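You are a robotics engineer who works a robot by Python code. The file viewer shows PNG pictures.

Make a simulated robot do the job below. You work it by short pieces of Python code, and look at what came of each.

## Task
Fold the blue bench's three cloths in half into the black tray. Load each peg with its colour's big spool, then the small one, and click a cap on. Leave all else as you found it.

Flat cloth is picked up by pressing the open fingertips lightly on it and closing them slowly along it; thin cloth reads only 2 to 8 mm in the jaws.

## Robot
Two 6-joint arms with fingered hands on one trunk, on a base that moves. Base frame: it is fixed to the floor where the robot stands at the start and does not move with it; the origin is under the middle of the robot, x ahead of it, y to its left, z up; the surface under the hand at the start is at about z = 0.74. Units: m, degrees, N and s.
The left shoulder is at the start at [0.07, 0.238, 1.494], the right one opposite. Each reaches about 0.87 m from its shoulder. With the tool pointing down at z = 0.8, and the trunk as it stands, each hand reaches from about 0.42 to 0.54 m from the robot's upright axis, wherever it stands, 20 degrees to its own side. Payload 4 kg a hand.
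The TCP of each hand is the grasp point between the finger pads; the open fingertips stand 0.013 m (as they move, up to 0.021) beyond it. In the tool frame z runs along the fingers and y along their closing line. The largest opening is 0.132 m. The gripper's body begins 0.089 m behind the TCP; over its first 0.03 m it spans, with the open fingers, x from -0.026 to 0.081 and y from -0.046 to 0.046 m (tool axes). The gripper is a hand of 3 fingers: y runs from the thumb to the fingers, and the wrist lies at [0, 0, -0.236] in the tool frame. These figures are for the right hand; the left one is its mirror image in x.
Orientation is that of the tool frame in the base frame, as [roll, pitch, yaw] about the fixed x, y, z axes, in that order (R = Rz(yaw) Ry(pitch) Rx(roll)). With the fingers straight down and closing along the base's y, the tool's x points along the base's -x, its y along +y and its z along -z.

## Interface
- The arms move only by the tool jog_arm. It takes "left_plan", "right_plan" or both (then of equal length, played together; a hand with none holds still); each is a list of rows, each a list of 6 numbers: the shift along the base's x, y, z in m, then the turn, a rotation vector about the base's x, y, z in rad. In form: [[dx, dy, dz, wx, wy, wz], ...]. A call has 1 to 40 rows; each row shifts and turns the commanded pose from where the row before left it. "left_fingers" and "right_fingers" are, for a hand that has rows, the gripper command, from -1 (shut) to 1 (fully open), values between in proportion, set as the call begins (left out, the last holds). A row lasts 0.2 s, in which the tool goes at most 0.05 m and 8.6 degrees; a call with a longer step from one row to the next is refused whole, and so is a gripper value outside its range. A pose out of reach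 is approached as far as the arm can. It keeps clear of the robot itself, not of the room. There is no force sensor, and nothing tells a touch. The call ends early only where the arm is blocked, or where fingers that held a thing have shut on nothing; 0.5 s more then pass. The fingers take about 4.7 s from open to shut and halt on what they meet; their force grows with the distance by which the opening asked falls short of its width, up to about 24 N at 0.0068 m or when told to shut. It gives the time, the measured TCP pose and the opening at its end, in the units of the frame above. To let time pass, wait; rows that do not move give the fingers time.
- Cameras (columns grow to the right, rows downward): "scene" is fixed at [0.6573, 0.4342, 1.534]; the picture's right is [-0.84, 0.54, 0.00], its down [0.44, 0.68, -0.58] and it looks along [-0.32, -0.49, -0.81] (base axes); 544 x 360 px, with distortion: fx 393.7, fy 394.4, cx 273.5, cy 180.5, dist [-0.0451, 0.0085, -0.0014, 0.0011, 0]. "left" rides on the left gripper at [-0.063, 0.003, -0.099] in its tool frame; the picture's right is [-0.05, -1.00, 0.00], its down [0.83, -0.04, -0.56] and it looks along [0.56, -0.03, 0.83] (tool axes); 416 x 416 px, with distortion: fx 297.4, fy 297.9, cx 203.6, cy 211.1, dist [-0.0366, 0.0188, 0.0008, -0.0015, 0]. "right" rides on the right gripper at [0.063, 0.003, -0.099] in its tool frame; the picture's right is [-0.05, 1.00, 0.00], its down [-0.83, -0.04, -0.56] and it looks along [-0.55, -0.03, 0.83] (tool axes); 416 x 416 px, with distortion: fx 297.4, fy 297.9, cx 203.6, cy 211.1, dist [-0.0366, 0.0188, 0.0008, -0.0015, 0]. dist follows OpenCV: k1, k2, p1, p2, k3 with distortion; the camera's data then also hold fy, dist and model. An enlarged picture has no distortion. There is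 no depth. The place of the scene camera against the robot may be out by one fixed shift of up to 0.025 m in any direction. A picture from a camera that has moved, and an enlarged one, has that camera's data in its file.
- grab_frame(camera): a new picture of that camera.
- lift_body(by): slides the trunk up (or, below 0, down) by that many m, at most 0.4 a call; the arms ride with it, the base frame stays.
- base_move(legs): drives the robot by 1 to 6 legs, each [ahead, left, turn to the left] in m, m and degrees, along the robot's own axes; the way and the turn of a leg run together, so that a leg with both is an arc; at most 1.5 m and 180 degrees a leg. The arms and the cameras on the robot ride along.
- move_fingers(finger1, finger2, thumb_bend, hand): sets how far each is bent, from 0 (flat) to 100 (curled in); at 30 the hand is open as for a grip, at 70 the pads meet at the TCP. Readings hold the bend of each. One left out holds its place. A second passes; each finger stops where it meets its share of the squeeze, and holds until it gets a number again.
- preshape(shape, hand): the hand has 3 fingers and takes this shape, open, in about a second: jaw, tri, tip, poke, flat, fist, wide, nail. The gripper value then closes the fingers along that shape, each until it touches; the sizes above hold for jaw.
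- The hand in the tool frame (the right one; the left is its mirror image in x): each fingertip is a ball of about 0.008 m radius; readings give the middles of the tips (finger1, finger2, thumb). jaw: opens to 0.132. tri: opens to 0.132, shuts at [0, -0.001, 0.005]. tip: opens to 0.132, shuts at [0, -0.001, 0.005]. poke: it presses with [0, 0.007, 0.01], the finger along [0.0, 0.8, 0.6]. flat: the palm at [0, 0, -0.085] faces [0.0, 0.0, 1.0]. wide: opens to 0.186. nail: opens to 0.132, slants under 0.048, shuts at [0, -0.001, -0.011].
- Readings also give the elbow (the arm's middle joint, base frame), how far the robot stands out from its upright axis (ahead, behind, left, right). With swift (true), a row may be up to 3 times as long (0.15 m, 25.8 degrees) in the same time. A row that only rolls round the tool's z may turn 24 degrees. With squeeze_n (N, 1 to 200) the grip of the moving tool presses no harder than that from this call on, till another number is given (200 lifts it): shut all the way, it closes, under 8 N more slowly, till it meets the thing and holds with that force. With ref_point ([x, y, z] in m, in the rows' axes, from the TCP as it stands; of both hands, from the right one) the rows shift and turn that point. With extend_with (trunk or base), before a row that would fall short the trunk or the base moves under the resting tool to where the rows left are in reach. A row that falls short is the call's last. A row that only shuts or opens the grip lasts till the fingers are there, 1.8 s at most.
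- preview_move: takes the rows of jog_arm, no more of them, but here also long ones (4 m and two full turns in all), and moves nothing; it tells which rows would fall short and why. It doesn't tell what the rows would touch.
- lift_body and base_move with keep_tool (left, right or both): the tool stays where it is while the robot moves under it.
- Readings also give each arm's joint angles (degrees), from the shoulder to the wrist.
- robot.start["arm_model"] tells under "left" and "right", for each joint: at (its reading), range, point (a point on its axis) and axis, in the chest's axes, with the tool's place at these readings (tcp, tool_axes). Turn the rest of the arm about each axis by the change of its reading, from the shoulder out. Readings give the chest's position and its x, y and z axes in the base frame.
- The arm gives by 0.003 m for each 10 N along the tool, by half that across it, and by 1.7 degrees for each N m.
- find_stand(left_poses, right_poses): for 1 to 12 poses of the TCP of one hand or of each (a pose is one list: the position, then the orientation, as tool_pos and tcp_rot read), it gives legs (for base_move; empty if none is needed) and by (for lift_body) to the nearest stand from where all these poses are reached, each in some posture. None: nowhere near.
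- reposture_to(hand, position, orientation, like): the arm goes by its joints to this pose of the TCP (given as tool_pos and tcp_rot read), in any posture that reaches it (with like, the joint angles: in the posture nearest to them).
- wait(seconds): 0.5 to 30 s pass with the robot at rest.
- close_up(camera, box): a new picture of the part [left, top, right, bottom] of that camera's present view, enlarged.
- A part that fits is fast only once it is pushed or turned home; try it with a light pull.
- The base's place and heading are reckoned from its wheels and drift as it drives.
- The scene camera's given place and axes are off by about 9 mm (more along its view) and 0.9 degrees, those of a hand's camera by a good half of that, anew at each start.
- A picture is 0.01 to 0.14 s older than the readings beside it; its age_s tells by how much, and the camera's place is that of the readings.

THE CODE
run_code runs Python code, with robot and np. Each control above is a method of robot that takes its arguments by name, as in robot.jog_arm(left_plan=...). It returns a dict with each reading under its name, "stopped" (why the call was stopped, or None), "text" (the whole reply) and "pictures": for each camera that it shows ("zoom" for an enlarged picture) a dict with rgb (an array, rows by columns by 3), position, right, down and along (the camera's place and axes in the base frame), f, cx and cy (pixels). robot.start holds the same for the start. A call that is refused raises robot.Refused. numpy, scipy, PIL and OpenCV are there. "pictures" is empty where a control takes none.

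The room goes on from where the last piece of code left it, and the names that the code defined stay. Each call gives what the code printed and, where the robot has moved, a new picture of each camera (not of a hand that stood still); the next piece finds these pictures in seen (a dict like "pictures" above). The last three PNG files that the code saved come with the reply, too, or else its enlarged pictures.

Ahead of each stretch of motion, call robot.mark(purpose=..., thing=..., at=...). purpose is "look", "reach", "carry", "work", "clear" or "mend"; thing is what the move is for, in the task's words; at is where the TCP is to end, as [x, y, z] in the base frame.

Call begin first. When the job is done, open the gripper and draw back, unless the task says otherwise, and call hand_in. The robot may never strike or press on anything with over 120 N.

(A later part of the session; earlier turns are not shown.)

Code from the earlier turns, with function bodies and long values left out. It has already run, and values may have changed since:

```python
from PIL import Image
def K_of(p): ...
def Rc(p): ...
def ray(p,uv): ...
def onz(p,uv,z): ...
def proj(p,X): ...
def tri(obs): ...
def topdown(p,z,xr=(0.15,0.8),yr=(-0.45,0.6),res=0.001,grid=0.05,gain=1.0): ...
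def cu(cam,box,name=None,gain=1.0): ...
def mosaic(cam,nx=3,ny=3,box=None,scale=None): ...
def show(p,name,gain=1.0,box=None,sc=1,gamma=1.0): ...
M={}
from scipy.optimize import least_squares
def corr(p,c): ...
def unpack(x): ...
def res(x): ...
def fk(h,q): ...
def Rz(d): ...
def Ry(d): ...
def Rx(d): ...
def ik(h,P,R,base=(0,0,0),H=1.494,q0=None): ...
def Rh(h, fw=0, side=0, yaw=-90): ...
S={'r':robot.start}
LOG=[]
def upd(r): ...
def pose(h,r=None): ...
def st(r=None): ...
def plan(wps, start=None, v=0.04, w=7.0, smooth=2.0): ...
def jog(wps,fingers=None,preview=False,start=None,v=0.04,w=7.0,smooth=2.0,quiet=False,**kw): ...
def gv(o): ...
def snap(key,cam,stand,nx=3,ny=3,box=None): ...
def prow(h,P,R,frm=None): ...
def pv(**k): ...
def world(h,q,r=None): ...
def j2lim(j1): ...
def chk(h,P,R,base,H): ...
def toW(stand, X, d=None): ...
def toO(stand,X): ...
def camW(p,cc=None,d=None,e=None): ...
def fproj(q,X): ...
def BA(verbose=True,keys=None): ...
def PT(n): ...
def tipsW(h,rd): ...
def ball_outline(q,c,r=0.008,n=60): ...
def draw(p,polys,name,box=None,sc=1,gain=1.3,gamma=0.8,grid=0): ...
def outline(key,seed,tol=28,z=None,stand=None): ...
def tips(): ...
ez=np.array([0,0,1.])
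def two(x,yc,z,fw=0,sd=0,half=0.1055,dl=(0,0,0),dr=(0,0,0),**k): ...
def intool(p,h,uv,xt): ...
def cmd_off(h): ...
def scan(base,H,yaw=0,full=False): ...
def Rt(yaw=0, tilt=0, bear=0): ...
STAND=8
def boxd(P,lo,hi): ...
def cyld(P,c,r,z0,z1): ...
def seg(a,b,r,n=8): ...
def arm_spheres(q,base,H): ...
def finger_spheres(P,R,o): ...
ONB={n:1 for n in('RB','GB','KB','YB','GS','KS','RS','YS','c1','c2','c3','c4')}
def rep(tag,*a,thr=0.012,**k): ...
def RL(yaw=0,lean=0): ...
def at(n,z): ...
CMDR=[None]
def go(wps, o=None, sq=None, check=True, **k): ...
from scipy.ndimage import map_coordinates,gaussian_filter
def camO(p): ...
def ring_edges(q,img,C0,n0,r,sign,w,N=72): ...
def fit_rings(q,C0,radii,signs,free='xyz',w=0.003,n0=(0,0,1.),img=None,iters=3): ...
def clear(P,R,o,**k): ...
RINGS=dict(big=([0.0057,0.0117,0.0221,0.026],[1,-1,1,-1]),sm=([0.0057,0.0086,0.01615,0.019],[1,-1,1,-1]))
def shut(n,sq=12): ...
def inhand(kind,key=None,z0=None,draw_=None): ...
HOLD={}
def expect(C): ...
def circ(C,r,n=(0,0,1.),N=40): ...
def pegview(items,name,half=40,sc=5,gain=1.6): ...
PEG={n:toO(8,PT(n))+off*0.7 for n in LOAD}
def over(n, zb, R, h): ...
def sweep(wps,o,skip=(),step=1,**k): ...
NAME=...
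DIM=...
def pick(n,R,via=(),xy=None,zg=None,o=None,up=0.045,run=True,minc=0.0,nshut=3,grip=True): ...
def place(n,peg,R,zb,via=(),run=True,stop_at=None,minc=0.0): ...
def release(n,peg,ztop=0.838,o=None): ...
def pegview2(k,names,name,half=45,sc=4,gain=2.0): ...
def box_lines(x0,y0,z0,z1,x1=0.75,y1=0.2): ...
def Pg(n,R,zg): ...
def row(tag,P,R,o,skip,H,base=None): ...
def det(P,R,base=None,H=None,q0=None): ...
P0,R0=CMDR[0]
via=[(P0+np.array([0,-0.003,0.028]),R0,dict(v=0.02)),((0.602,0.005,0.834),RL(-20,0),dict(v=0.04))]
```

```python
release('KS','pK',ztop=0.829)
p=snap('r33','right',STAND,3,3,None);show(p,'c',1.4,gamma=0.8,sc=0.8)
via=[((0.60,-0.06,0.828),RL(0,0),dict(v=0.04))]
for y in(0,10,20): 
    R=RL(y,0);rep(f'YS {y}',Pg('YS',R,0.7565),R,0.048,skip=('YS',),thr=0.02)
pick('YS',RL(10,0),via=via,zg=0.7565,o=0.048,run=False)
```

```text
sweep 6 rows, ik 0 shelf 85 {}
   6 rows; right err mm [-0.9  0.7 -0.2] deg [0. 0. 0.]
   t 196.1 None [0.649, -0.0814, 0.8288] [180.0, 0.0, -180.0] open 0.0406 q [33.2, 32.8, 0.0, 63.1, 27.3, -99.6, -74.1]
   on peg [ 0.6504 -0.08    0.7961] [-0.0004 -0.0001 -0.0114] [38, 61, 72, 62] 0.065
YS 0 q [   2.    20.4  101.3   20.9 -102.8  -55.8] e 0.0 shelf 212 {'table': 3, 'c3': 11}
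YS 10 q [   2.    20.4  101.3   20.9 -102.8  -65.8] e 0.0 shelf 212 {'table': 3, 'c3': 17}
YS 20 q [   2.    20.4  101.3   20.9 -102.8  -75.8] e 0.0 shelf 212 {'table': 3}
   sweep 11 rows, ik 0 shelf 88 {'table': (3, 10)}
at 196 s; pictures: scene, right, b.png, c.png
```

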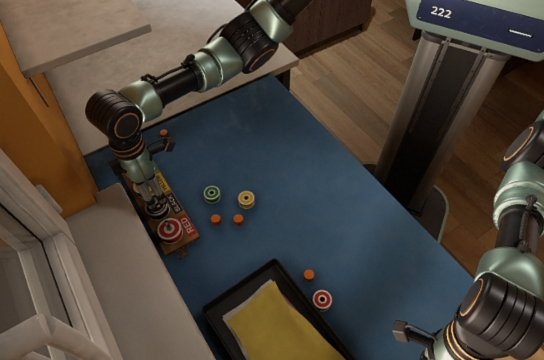

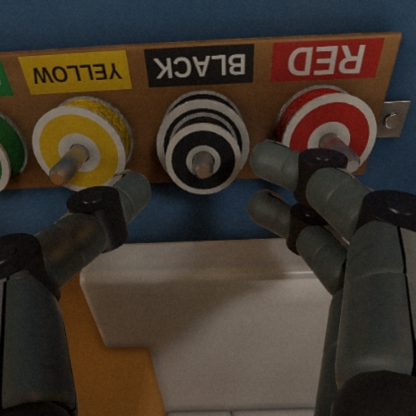

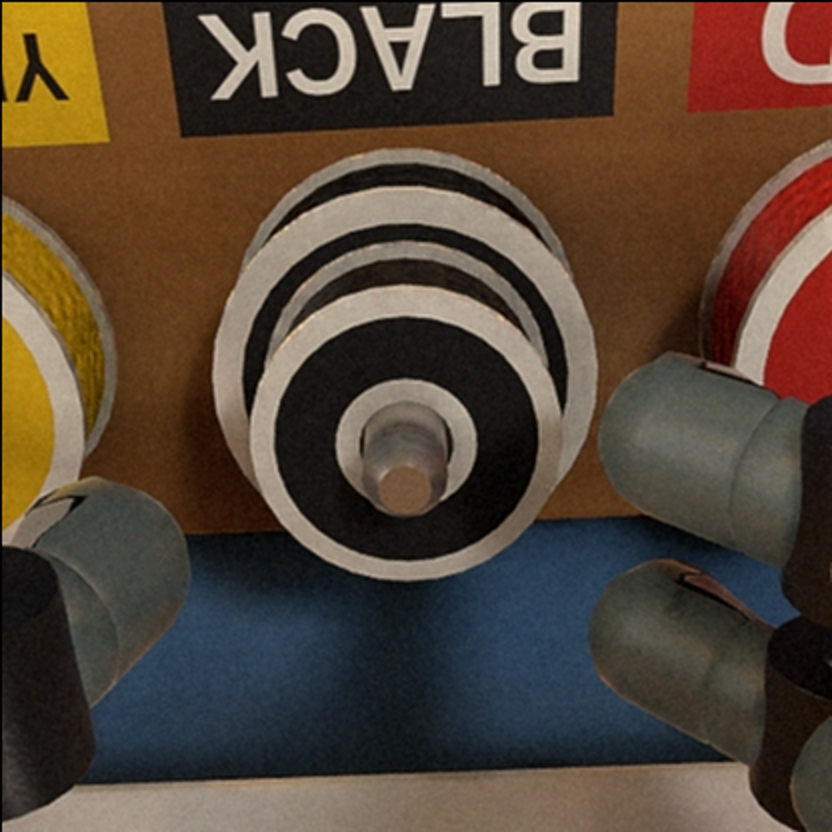

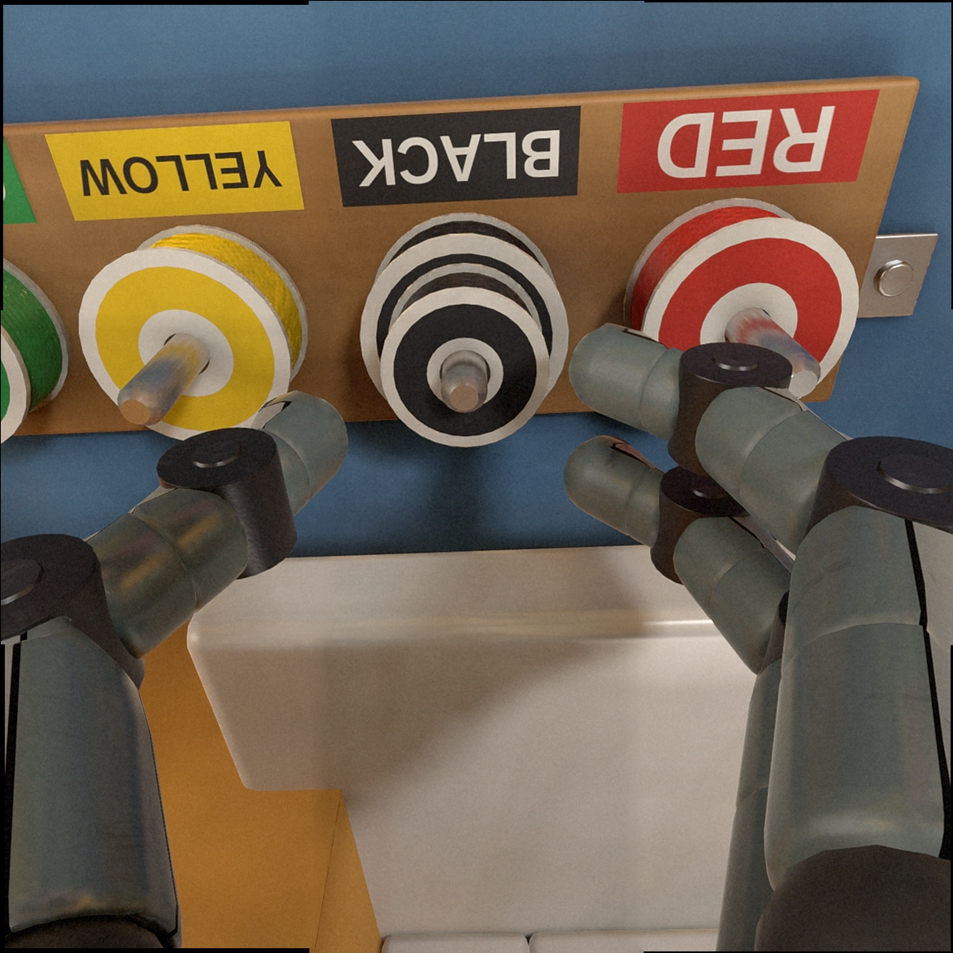

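```python
F=pick('YS',RL(0,0),via=via,zg=0.7565,o=0.048,nshut=2)
assert np.degrees(np.linalg.norm(F['n'][:2]))<2.5 and F['med']<0.1 and 0.028<S['r']['right_opening']<0.036
P0,R0=CMDR[0]
via=[(P0+np.array([0.002,-0.002,0.03]),R0,dict(v=0.02)),((0.595,-0.108,0.836),RL(0,0),dict(v=0.04))]
place('YS','pY',RL(0,0),0.7785,via=via)
```

```text
sweep 11 rows, ik 0 shelf 88 {'table': (3, 10)}
   11 rows; right err mm [-1.4  0.   1. ] deg [-0.1 -0.   0. ]
   t 198.8 None [0.4622, 0.0051, 0.7575] [-179.9, 0.0, -180.0] open 0.0469 q [2.9, 19.6, 0.0, 101.3, 20.1, -103.4, -55.8]
   shut t 200.2 None [0.4625, 0.0055, 0.757] [180.0, 0.0, -180.0] open 0.0311 [[0.0113, 0.0229, 0.0052], [-0.0121, 0.0224, 0.005], [-0.0001, -0.0237, 0.0047]]
   in hand: top centre (tool) [-0.0015  0.0016 -0.0039] world [0.464  0.0071 0.7609] tilt deg [-0.4  0.6] N [72, 72, 72, 72] res 0.037
   sweep 15 rows, ik 0 shelf 34 {}
   15 rows; right err mm [-0.9  0.8  0.6] deg [0. 0. 0.]
   t 203.7 None [0.6485, -0.1507, 0.7952] [180.0, 0.0, -180.0] open 0.0311 q [29.2, 38.9, 0.0, 57.1, 33.2, -92.2, -79.6]
   in hand: top centre (tool) [-0.0018  0.0012 -0.0039] world [ 0.6503 -0.1495  0.7991] tilt deg [0.2 0.1] N [39, 58, 72, 72] res 0.053
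   top vs peg [-0.0008  0.0006 -0.0084]
at 204 s; pictures: scene, right, a.png
```

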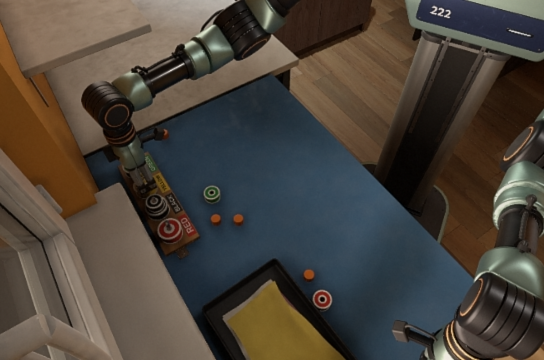

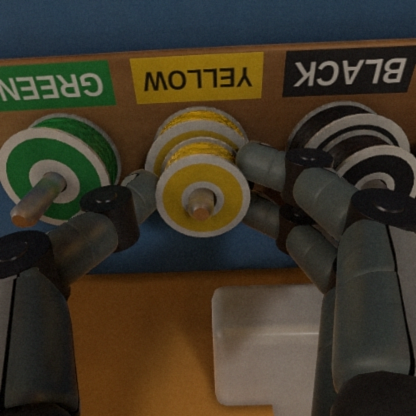

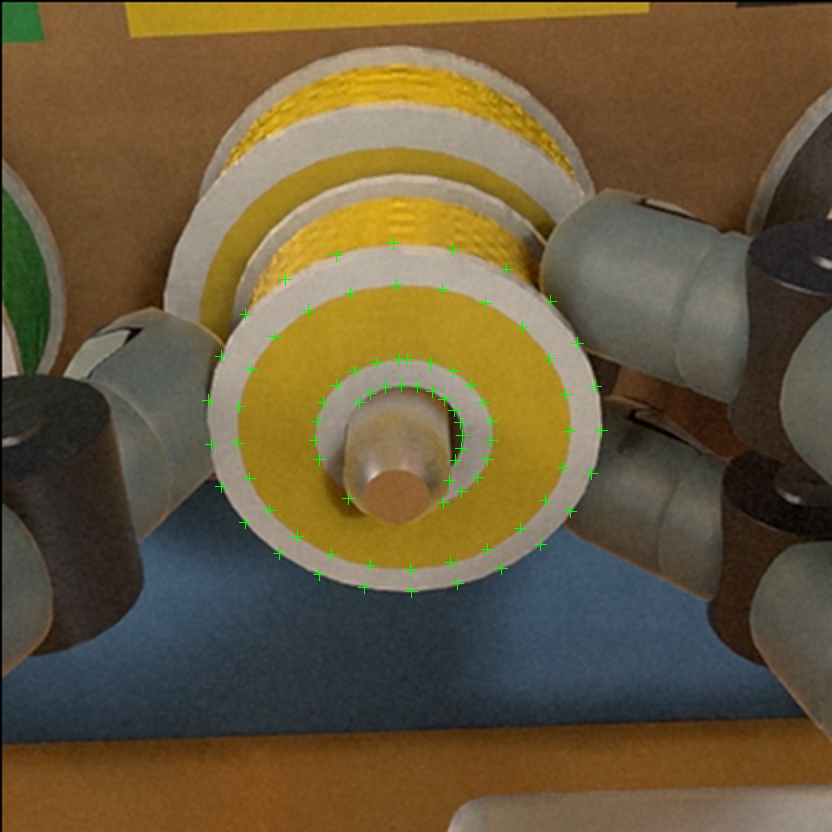

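```python
release('YS','pY',ztop=0.829)
p=snap('r34','right',STAND,3,3,None)
from scipy.spatial import ConvexHull
from scipy.ndimage import map_coordinates
CAP=dict(r=0.011,h=0.016,rho=0.002,seam=0.009)
def cap_pts(C,n,cap=None):
    cap=cap or CAP
    n=np.array(n,float)/np.linalg.norm(n);u=np.cross(n,[0,1,0.]);u/=np.linalg.norm(u);v=np.cross(n,u)
    a=np.linspace(0,2*np.pi,96,endpoint=False);ring=np.outer(np.cos(a),u)+np.outer(np.sin(a),v)
    prof=[(cap['r'],-cap['h'])]+[(cap['r']-cap['rho']*(1-np.cos(t)),-cap['rho']*(1-np.sin(t))) for t in np.linspace(0,np.pi/2,6)]
    return np.concatenate([C+n*z+ring*r for r,z in prof]),C+n*(cap['seam']-cap['h'])+ring*cap['r'],C+ring*(cap['r']-cap['rho'])
def cap_hull(q,C,n,cap=None):
    U=fproj(q,cap_pts(np.array(C),n,cap)[0]);H=ConvexHull(U);return U[np.r_[H.vertices,H.vertices[0]]],H.equations
def orange(im):
    im=gaussian_filter(im.astype(float),(0.8,0.8,0));return (im[...,0]-im[...,2])/(im.sum(2)+25)
def cap_edges(q,C,n,wpx,cap=None,thr=0.12):
    img=orange(q['rgb']);poly,_=cap_hull(q,C,n,cap)
    d=np.r_[0,np.cumsum(np.linalg.norm(np.diff(poly,axis=0),axis=1))];s=np.linspace(0,d[-1],120,endpoint=False)
    f=lambda s:np.c_[np.interp(s%d[-1],d,poly[:,0]),np.interp(s%d[-1],d,poly[:,1])]
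    X=f(s);T=f(s+2)-f(s-2);N=np.c_[T[:,1],-T[:,0]];N/=np.linalg.norm(N,axis=1)[:,None]
    N*=np.sign(((X-X.mean(0))*N).sum(1))[:,None];t=np.arange(-wpx,wpx+.01,0.5);E=[]
    for x,nn in zip(X,N):
        L=x+t[:,None]*nn;v=map_coordinates(img,[L[:,1],L[:,0]],order=1,mode='nearest');g=-(np.roll(v,-3)-np.roll(v,3));g[:3]=0;g[-3:]=0
        i=g.argmax()
        if g[i]>thr: E.append(L[i])
    return np.array(E)
def fit_cap(q,C0,n0=(0,0,1.),free='xy',w=0.003,cap=None,thr=0.1):
    C0=np.array(C0,float);n0=np.array(n0,float);cap=dict(cap or CAP)
    for it in range(3):
        px=q['f']/np.linalg.norm(C0-q['position']);E=cap_edges(q,C0,n0,(w if it==0 else 0.001)*px,cap,thr)
        def un(x):
            c=dict(cap)
            if 'r' in free: c['r']+=x[5]*1e-3;c['rho']+=x[6]*1e-3
            if 'h' in free: c['h']+=x[7]*1e-3
            n=n0+(np.r_[x[3:5],0]*0.02 if 't' in free else 0)
            return C0+np.r_[x[:2],(x[2] if 'z' in free else 0)+(x[7] if 'h' in free else 0)]*1e-3,n/np.linalg.norm(n),c
        def f(x):
            _,eq=cap_hull(q,*un(x));return np.r_[(E@eq[:,:2].T+eq[:,2]).max(1)/px*1e3,x*3e-3]
        s=least_squares(f,np.zeros(8),loss='cauchy',f_scale=0.1,diff_step=None,x_scale=1.0);C0,n0,cap=un(s.x)
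    return dict(C=C0,n=n0,cap=cap,E=E,N=len(E),med=float(np.median(np.abs(s.fun[:len(E)]))))
def draw_cap(q,F,name,sc=2,box=None):
    _,seam,top=cap_pts(F['C'],F['n'],F['cap'])
    draw(q,[(cap_hull(q,F['C'],F['n'],F['cap'])[0],'cyan'),(fproj(q,seam),(255,255,0,90))]+[(F['E'][i:i+1],'lime') for i in range(0,len(F['E']),6)],name,sc=sc,box=box)
q=camO(M['r31']);F=fit_cap(q,np.r_[toO(STAND,PT('c1'))[:2],0.7563],free='xyrh');print({k:F[k] for k in F if k!='E'});draw_cap(q,F,'a')
```

```text
sweep 6 rows, ik 0 shelf 35 {'pK': (5, 0)}
   6 rows; right err mm [-1.   0.2  0.1] deg [0. 0. 0.]
   t 205.9 None [0.6484, -0.1513, 0.8291] [180.0, 0.0, -180.0] open 0.0416 q [29.2, 41.2, 0.0, 62.2, 35.3, -96.9, -77.7]
   on peg [ 0.6502 -0.1498  0.796 ] [-0.0009  0.0003 -0.0115] [47, 60, 66, 59] 0.058
{'C': array([ 0.5412, -0.2933,  0.7573]), 'n': array([0., 0., 1.]), 'cap': {'r': np.float64(0.010922947725771999), 'h': np.float64(0.016957679615882397), 'rho': np.float64(0.0015698165941121795), 'seam': 0.009}, 'N': 120, 'med': 0.03663447828744509}
at 206 s; pictures: scene, right, b.png, a.png
```

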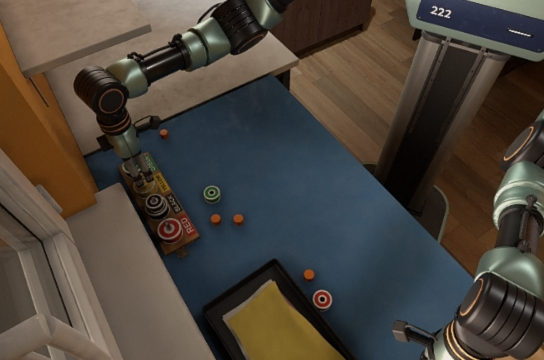

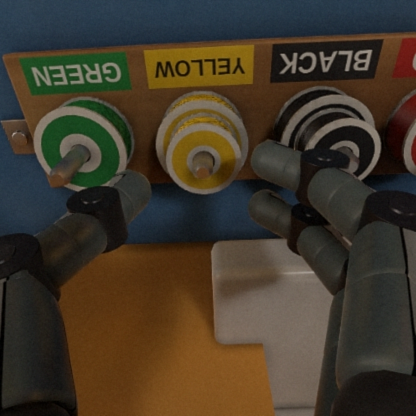

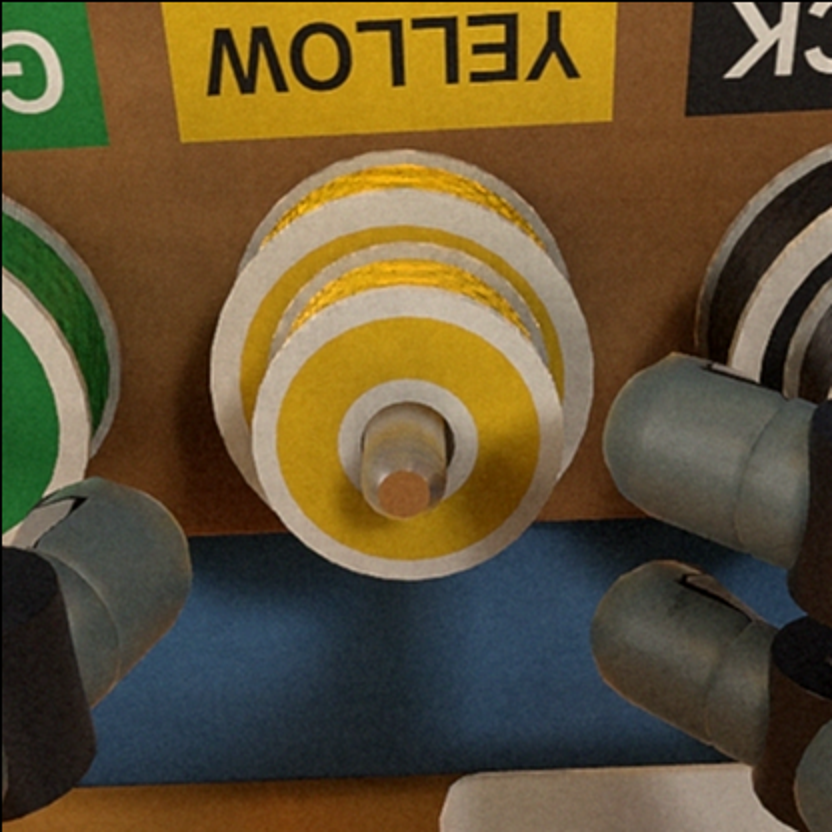

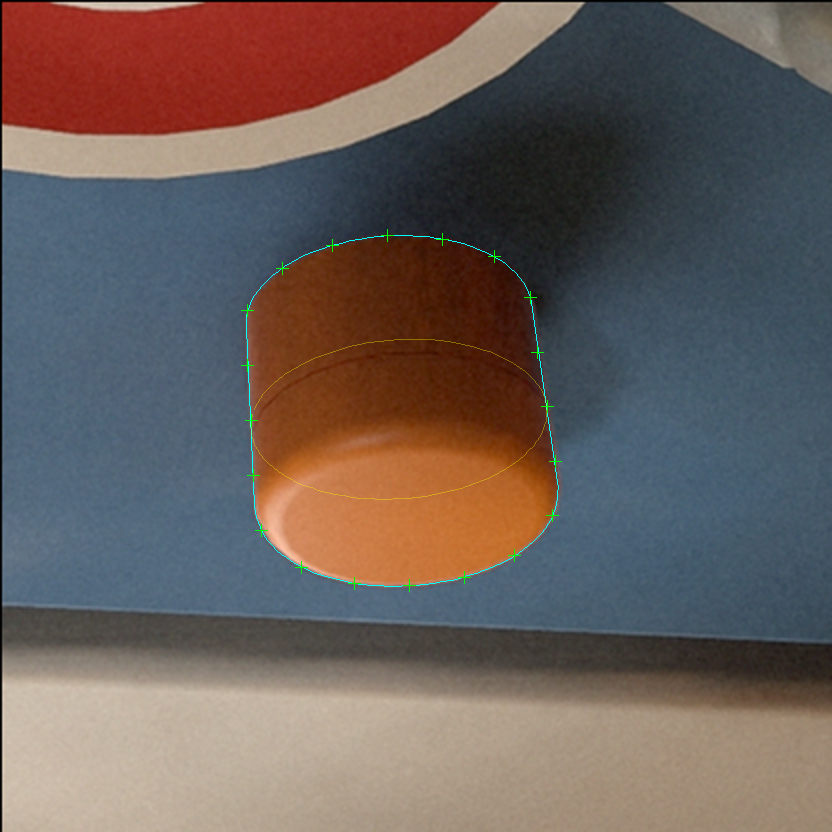

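```python
CAP.update(r=0.011,h=0.017,rho=0.0015,seam=0.010);DIM['cap'].update(h=0.017,zg=0.757,o=0.034,rel=0.030)
def capin(free='xy',draw_='a',key=None,w=0.003,z=None):
    p=mosaic('right',1,1,box=[143,135,263,255]);p['stand']=STAND;p['read']=LOG[-1]
    if key: M[key]=p
    q=camO(p);P,R=pose('right');C0=P+R@HOLD['C'];n0=R@HOLD['n']
    if z: C0[2]=z
    F=fit_cap(q,C0,n0,free=free,w=w)
    print('   cap top (tool)',(F['C']-P)@R,'world',F['C'],'tilt',np.degrees(F['n'][:2]).round(1),'N',F['N'],'res',round(F['med'],3))
    F['Ct']=(F['C']-P)@R;F['nt']=F['n']@R;F['q']=q
    if draw_: draw_cap(q,F,draw_)
    return F
def pickcap(n,R,via,run=True,zg=0.757,**k):
    pick(n,R,via=via,zg=zg,run=run,grip=False,**k)
    if not run: return
    shut(2,sq=24);ONB[n]=0;expect(np.r_[toO(STAND,PT(n))[:2],0.7573])
    F=capin(key='h'+n);HOLD['C']=F['Ct'];return F
via=[((0.60,-0.09,0.828),RL(0,0),dict(v=0.04))]
pickcap('c3',RL(0,0),via,run=False)
F=pickcap('c3',RL(0,0),via)
G=capin('xyzt',draw_=None)
```

```text
sweep 12 rows, ik 0 shelf 40 {'table': (4, 11)}
   sweep 12 rows, ik 0 shelf 40 {'table': (4, 11)}
   12 rows; right err mm [-1.6  0.9  0.4] deg [-0.1  0.1  0.1]
   t 208.6 None [0.5048, 0.0412, 0.7574] [-179.9, -0.1, -179.9] open 0.0339 q [13.0, 14.4, 0.0, 89.9, 14.3, -102.9, -59.7]
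   shut t 210.5 None [0.5048, 0.041, 0.7576] [180.0, 0.0, -180.0] open 0.0136 [[0.0126, 0.0115, 0.0052], [-0.0117, 0.0146, 0.0057], [-0.0005, -0.0151, 0.0029]]
   cap top (tool) [-0.0019  0.0013  0.0003] world [0.5067 0.0423 0.7573] tilt [0. 0.] N 79 res 0.035
   cap top (tool) [-0.0019  0.0014  0.0003] world [0.5067 0.0424 0.7573] tilt [-0.5  0.9] N 76 res 0.037
at 211 s; pictures: scene, right, a.png
```

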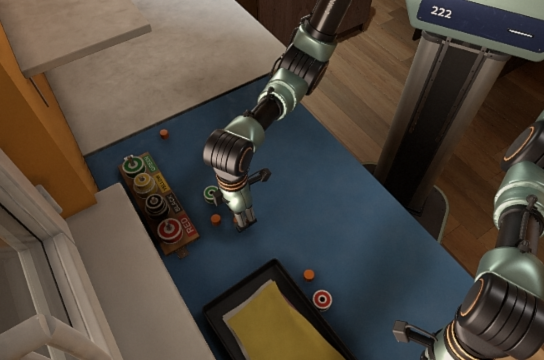

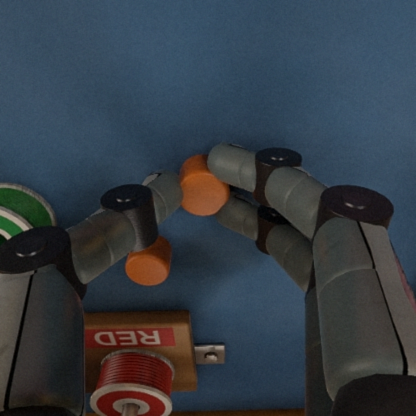

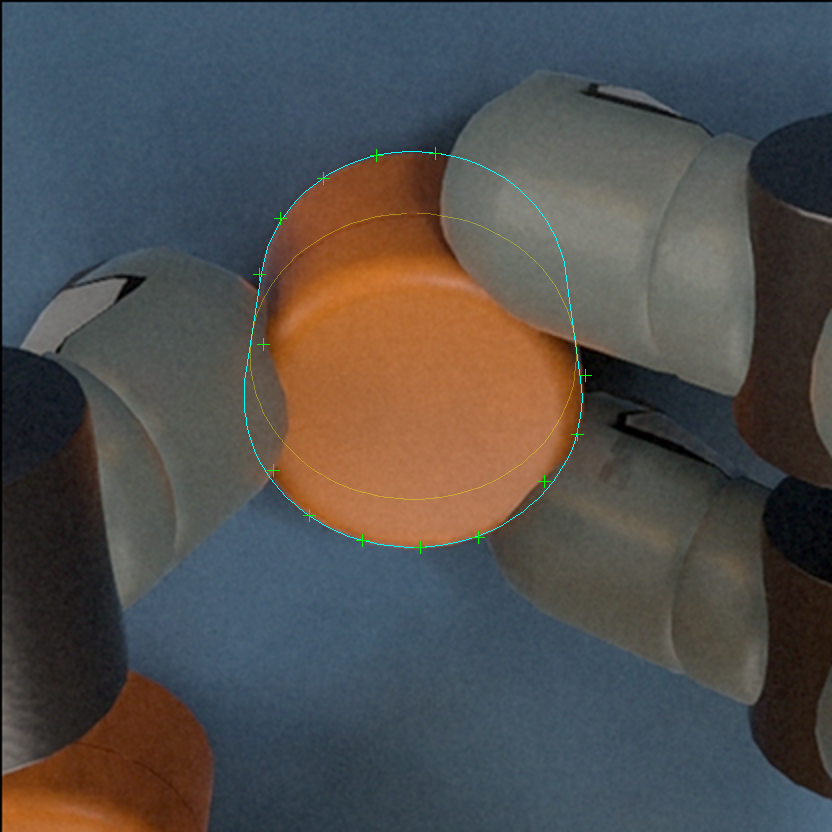

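```python
ims=[]
for k,n in(('r34','pY'),('r33','pK'),('r33','pY'),('r34','pG'),('r30','pG'),('r32','pR')):
    q=camO(M[k]);uv=fproj(q,PEG[n][None])[0]
    a=np.linspace(0,2*np.pi,40);c=PEG[n]+0.003*np.c_[np.cos(a),np.sin(a),0*a]
    I=draw(M[k],[(fproj(q,c),'cyan')],None,box=[uv[0]-45,uv[1]-45,uv[0]+45,uv[1]+45],sc=4,gain=1.5);ims.append(np.array(I)[:356,:356]);print(k,n,uv,'mm/px',round(np.linalg.norm(PEG[n]-q['position'])/q['f']*1e3,3))
Image.fromarray(np.vstack([np.hstack(ims[:3]),np.hstack(ims[3:])])).save('a.png')
```

```text
r34 pY [580.4725 500.3436] mm/px 0.171
r33 pK [581.7585 497.6056] mm/px 0.17
r33 pY [172.2179 514.2633] mm/px 0.192
r34 pG [173.0182 518.5408] mm/px 0.193
r30 pG [574.0363 449.5814] mm/px 0.176
r32 pR [577.0822 466.816 ] mm/px 0.172
at 211 s; pictures: a.png
```

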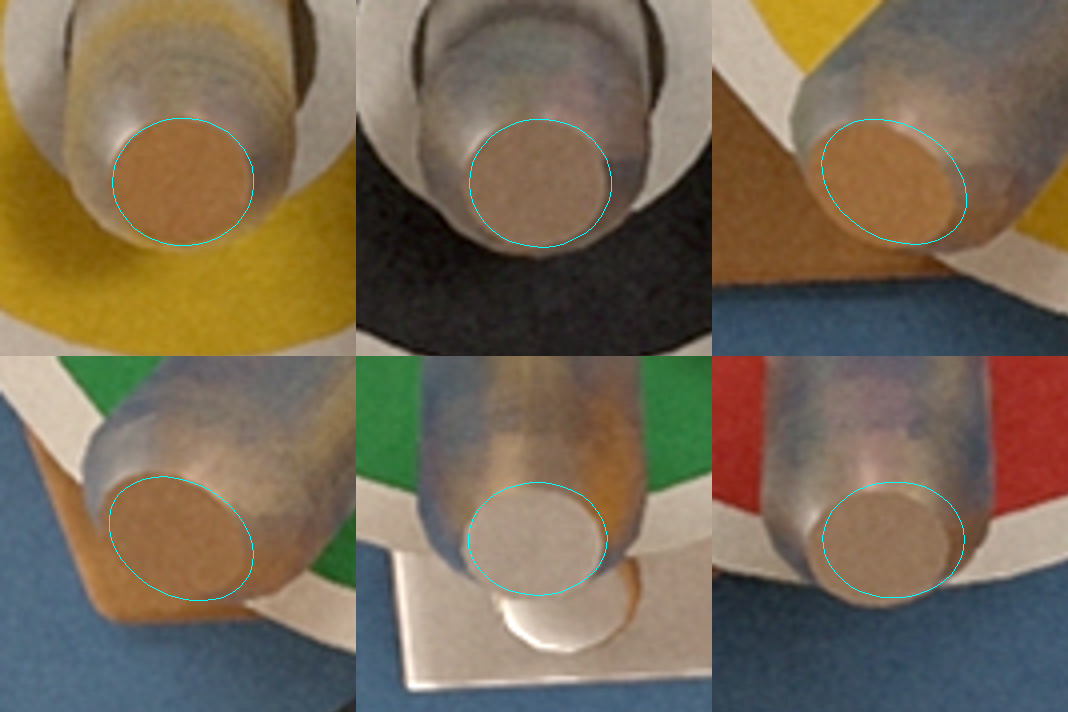

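```python
COMP=np.array([0.0008,-0.0005,0])
def capover(peg,zb,R): return over(peg,zb,R,0.017)+COMP
def setcap(n,peg,R,via,zb=0.8025,run=True):
    wps=list(via)+[(capover(peg,0.819,R),R,dict(v=0.035)),(capover(peg,0.812,R),R,dict(n=1.5)),(capover(peg,zb,R),R,dict(v=0.005))]
    m,sh=sweep(wps,0.014,skip=(peg,),smooth=1.5)
    if not run: return
    assert m>=0 and sh>0.012
    robot.mark(purpose='carry',thing=NAME[n],at=wps[-1][0].round(3).tolist())
    go(wps,smooth=1.5)
P0,R0=CMDR[0]
via=[(P0+np.array([0.002,-0.003,0.028]),R0,dict(v=0.02)),((0.605,-0.095,0.834),RL(0,0),dict(v=0.04))]
print(NAME['c3'])
setcap('c3','pY',RL(0,0),via)
F=capin('xyz',key='y1',w=0.0015)
```

```text
cap
   sweep 13 rows, ik 0 shelf 35 {}
   13 rows; right err mm [-0.9  0.6  0.6] deg [0.  0.1 0. ]
   t 213.4 None [0.6491, -0.1513, 0.8204] [180.0, -0.1, -180.0] open 0.0133 q [29.4, 40.5, 0.0, 60.6, 34.7, -95.8, -78.4]
   cap top (tool) [-0.0021  0.0017  0.0009] world [ 0.6512 -0.1496  0.8195] tilt [0.1 0. ] N 64 res 0.038
at 213 s; pictures: scene, right, a.png
```

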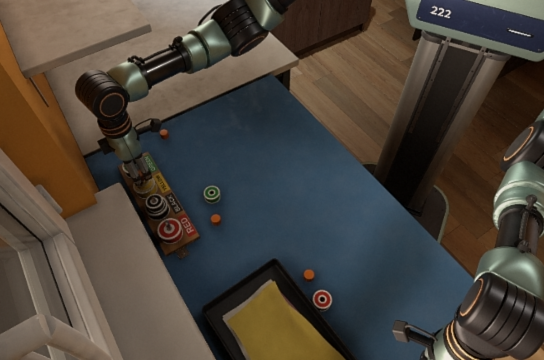

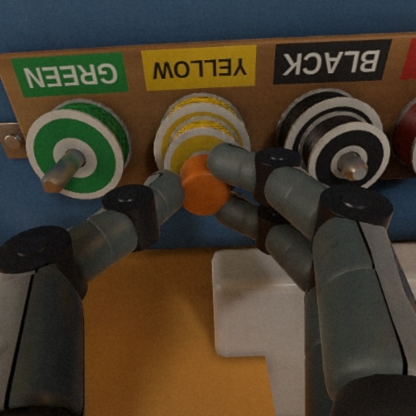

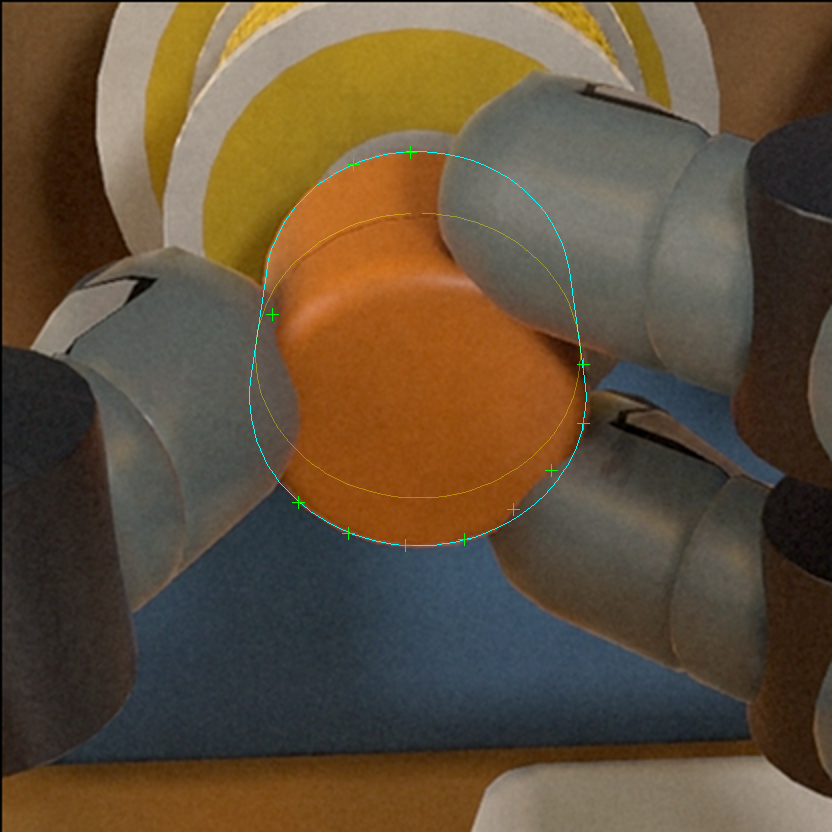

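```python
def capgap(peg,name='a',key=None):
    p=mosaic('right',1,1,box=[133,115,273,255]);p['stand']=STAND;p['read']=LOG[-1]
    if key: M[key]=p
    q=camO(p);P,R=pose('right')
    rs,sg=RINGS['sm']
    G=fit_rings(q,np.r_[PEG[peg][:2],0.7961],rs[2:],sg[2:],free='xyz',w=0.0012)
    F=fit_cap(q,P+R@HOLD['C'],R@HOLD['n'],free='xyz',w=0.002)
    print('   spool top',G['C'],G['N'],round(G['med'],3),'| cap top',F['C'],'tool',(F['C']-P)@R,F['N'],round(F['med'],3),'| gap mm',round((F['C'][2]-0.017-G['C'][2])*1e3,1),'| cmd-meas z mm',round((CMDR[0][0][2]-P[2])*1e3,1))
    _,seam,top=cap_pts(F['C'],F['n'])
    draw(q,[(cap_hull(q,F['C'],F['n'])[0],'cyan')]+[(e[i:i+1],'lime') for e in G['E'] for i in range(0,len(e),4)],name,sc=2)
    return F,G
capgap('pY','b')
P,R=CMDR[0];P1=P-ez*0.010
robot.mark(purpose='work',thing='cap',at=(P-ez*0.005).round(3).tolist())
go([(P1,R,dict(v=0.0025))],smooth=1.0)
F,G=capgap('pY',key='y2')
```

```text
spool top [ 0.6484 -0.1491  0.7997] [31, 31] 0.151 | cap top [ 0.6513 -0.1497  0.8194] tool [-0.0022  0.0016  0.001 ] 66 0.05 | gap mm 2.7 | cmd-meas z mm -0.6
   5 rows; right err mm [-0.8  0.5  5.4] deg [-0.1 -0.2 -0. ]
   t 214.7 None [0.6492, -0.1514, 0.8152] [-179.9, 0.2, 180.0] open 0.0133 q [29.6, 40.0, 0.0, 59.4, 34.1, -94.6, -78.8]
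   spool top [ 0.6472 -0.1487  0.8036] [23, 27] 0.164 | cap top [ 0.652  -0.1499  0.8143] tool [-0.0028  0.0015  0.0009] 55 0.051 | gap mm -6.3 | cmd-meas z mm -5.4
at 215 s; pictures: scene, right, b.png, a.png
```

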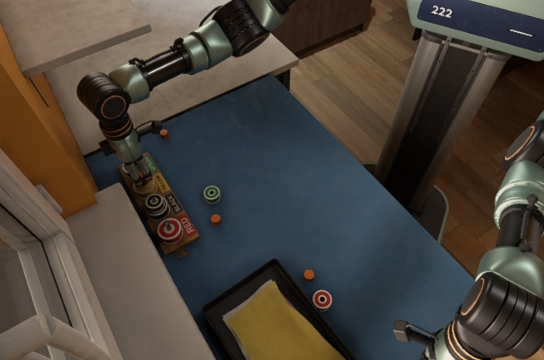

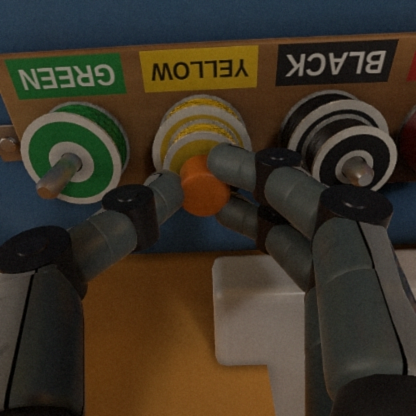

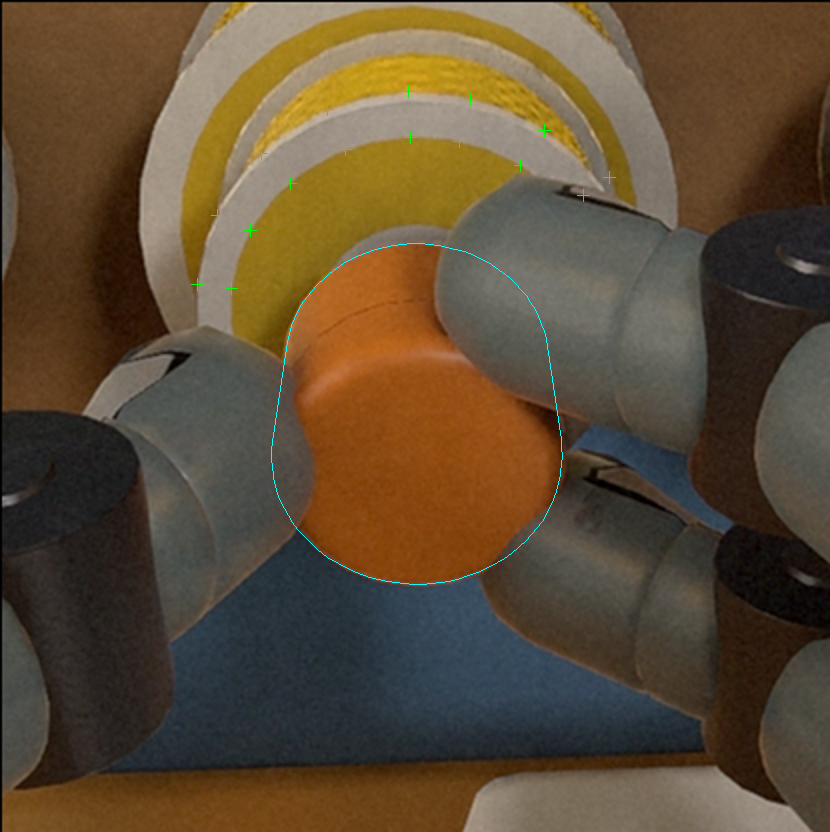

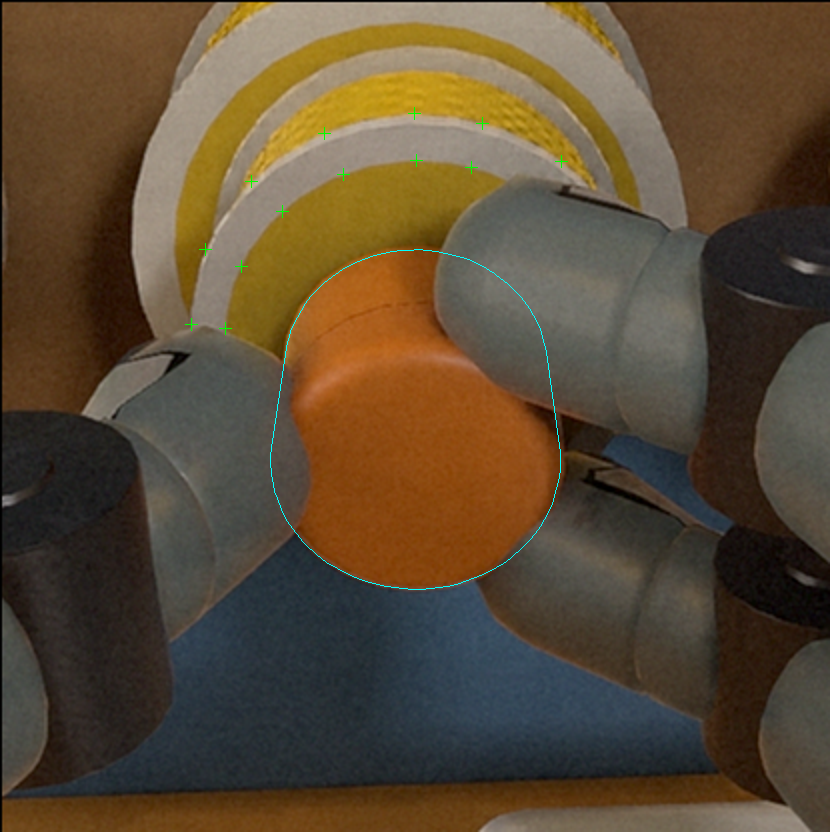

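```python
def handz(refs,key=None):
    # height of the hand from spools in view, free of the pose reading's noise: told z minus the apparent rise of the spools
    p=mosaic('right',3,1,box=[0,75,416,215]);p['stand']=STAND;p['read']=LOG[-1]
    if key: M[key]=p
    q=camO(p);P,R=pose('right');out=[]
    for peg,k in refs:
        z=0.7763 if k=='big' else 0.7961;rs,sg=RINGS[k]
        G=fit_rings(q,np.r_[PEG[peg][:2],z],rs[1:],sg[1:],free='xy',w=0.0025,iters=2)
        G=fit_rings(q,G['C'],rs[1:],sg[1:],free='xyz',w=0.0012);out.append(P[2]-(G['C'][2]-z));print('    ',peg,G['C'],G['N'],round(G['med'],3))
    print('   hand z told',P[2],'seen',np.round(out,4),'cmd',CMDR[0][0][2].round(4));return out
handz([('pG','big'),('pK','sm')],'y2w')
P,R=CMDR[0];P1=np.r_[P[:2],0.8170]
robot.mark(purpose='work',thing='cap',at=P1.round(3).tolist())
go([(P1,R,dict(v=0.003))],smooth=1.0)
handz([('pG','big'),('pK','sm')],'y3w')
F,G=capgap('pY',key='y3')
```

```text
pG [ 0.6513 -0.2201  0.7761] [61, 65, 61] 0.052
     pK [ 0.6504 -0.0796  0.7958] [57, 51, 36] 0.026
   hand z told 0.8152 seen [0.8154 0.8155] cmd 0.8098
   4 rows; right err mm [-1.1  0.2 -1.5] deg [-0.   0.1  0. ]
   t 215.8 None [0.6489, -0.1517, 0.8155] [-180.0, -0.1, -180.0] open 0.0133 q [29.2, 40.3, 0.0, 60.3, 34.6, -95.3, -78.4]
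     pG [ 0.6514 -0.2202  0.7762] [61, 65, 60] 0.05
     pK [ 0.6505 -0.0798  0.7961] [51, 52, 38] 0.027
   hand z told 0.8155 seen [0.8156 0.8155] cmd 0.817
   spool top [ 0.6463 -0.1486  0.8064] [21, 27] 0.164 | cap top [ 0.652  -0.1504  0.8132] tool [-0.0031  0.0013  0.0023] 53 0.068 | gap mm -10.2 | cmd-meas z mm 1.5
at 216 s; pictures: scene, a.png
```

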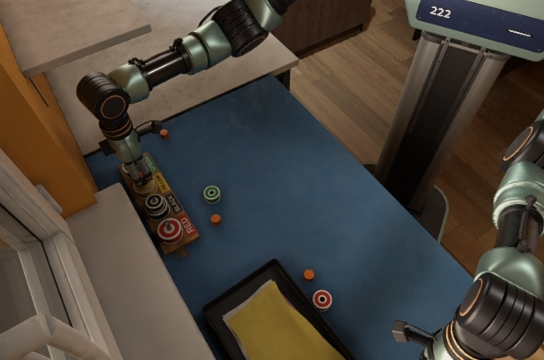

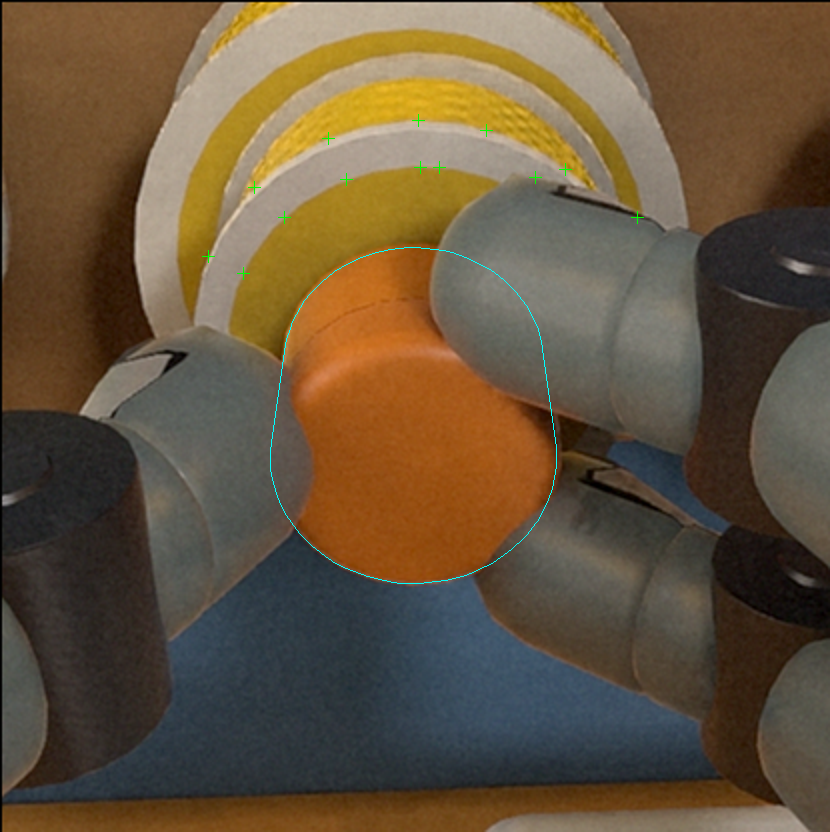

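```python
def capcheck(peg,name='a',key=None):
    p=mosaic('right',1,1,box=[133,90,273,230]);p['stand']=STAND;p['read']=LOG[-1]
    if key: M[key]=p
    q=camO(p);F=fit_cap(q,np.r_[PEG[peg][:2],0.8145],free='xyz',w=0.0015)
    print('   cap top',F['C'],F['C']-PEG[peg],F['N'],round(F['med'],3))
    F0=dict(F,C=np.r_[PEG[peg][:2],0.8145],E=F['E'][:0]);draw_cap(q,F0,name);return F
release('c3','pY',ztop=0.836,o=0.034)
capcheck('pY',key='y4');
```

```text
sweep 6 rows, ik 0 shelf 33 {}
   6 rows; right err mm [-0.9  1.1  0.8] deg [-0. -0.  0.]
   t 218.3 None [0.6491, -0.1508, 0.8368] [-180.0, 0.0, -180.0] open 0.0343 q [29.6, 41.5, 0.0, 62.9, 35.5, -98.0, -77.4]
   cap top [ 0.6521 -0.1506  0.8123] [ 0.001  -0.0005  0.0048] 58 0.055
at 218 s; pictures: scene, right, b.png, a.png
```

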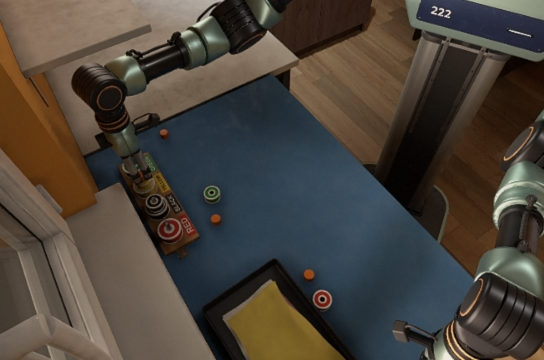

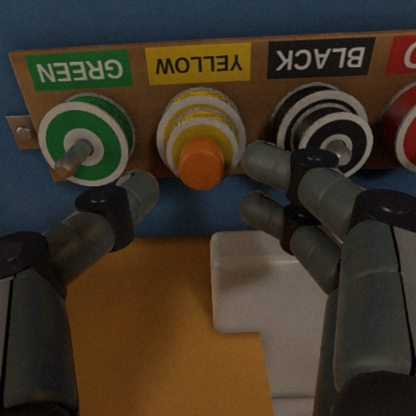

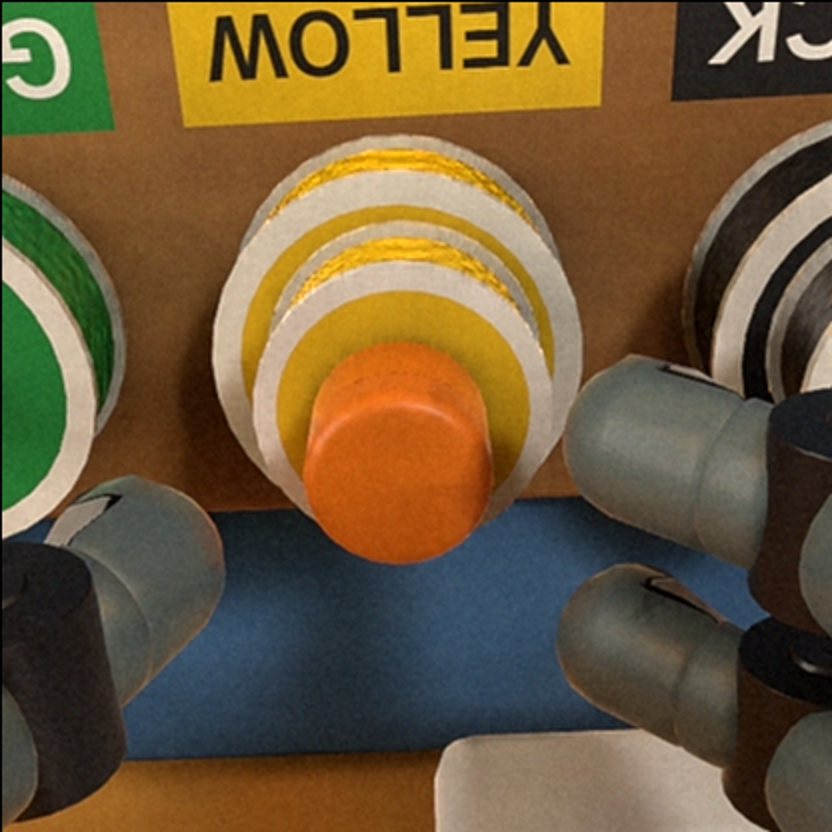

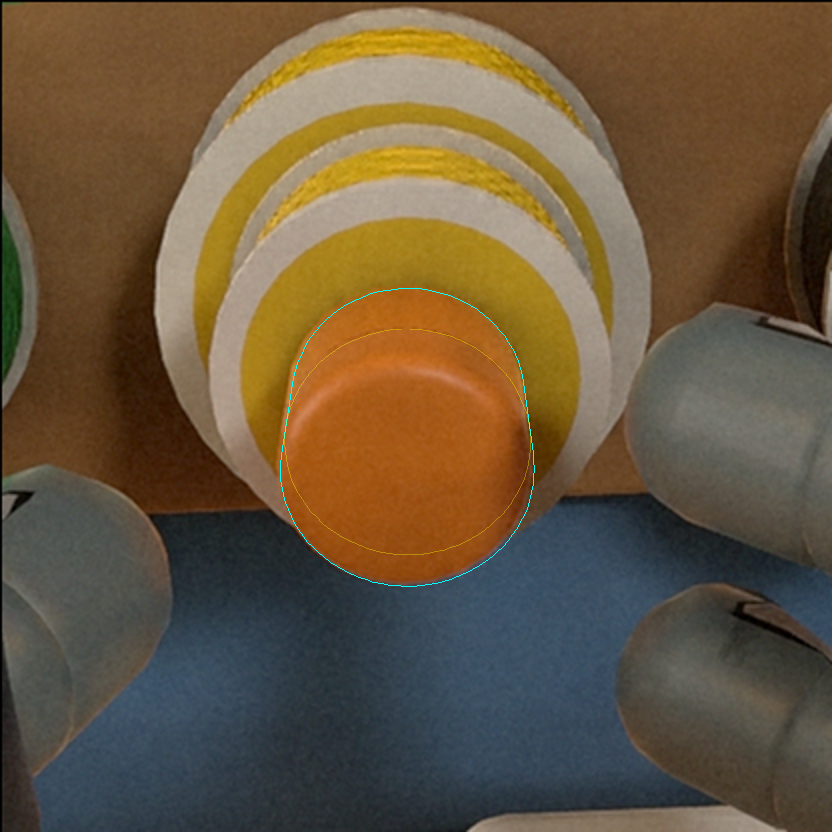

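```python
via=[((0.612,-0.105,0.835),RL(0,0),dict(v=0.04))]
F=pickcap('c2',RL(0,0),via,zg=0.7565,xy=toO(STAND,PT('c2'))[:2]+np.array([0.0008,-0.0008]))
```

```text
sweep 10 rows, ik 0 shelf 39 {'table': (3, 9)}
   10 rows; right err mm [-1.6  0.6  0.5] deg [-0.1  0.1  0. ]
   t 220.6 None [0.5489, 0.0116, 0.757] [-179.9, -0.1, -180.0] open 0.0343 q [17.9, 19.8, 0.0, 81.1, 19.0, -99.4, -62.7]
   shut t 222.2 None [0.5491, 0.0116, 0.7574] [-180.0, 0.0, -180.0] open 0.0133 [[0.0114, 0.0144, 0.0053], [-0.0118, 0.0147, 0.0044], [-0.0006, -0.0125, 0.0044]]
   cap top (tool) [-0.0014  0.0035  0.0001] world [0.5505 0.0151 0.7573] tilt [0. 0.] N 84 res 0.09
at 222 s; pictures: scene, right, a.png
```

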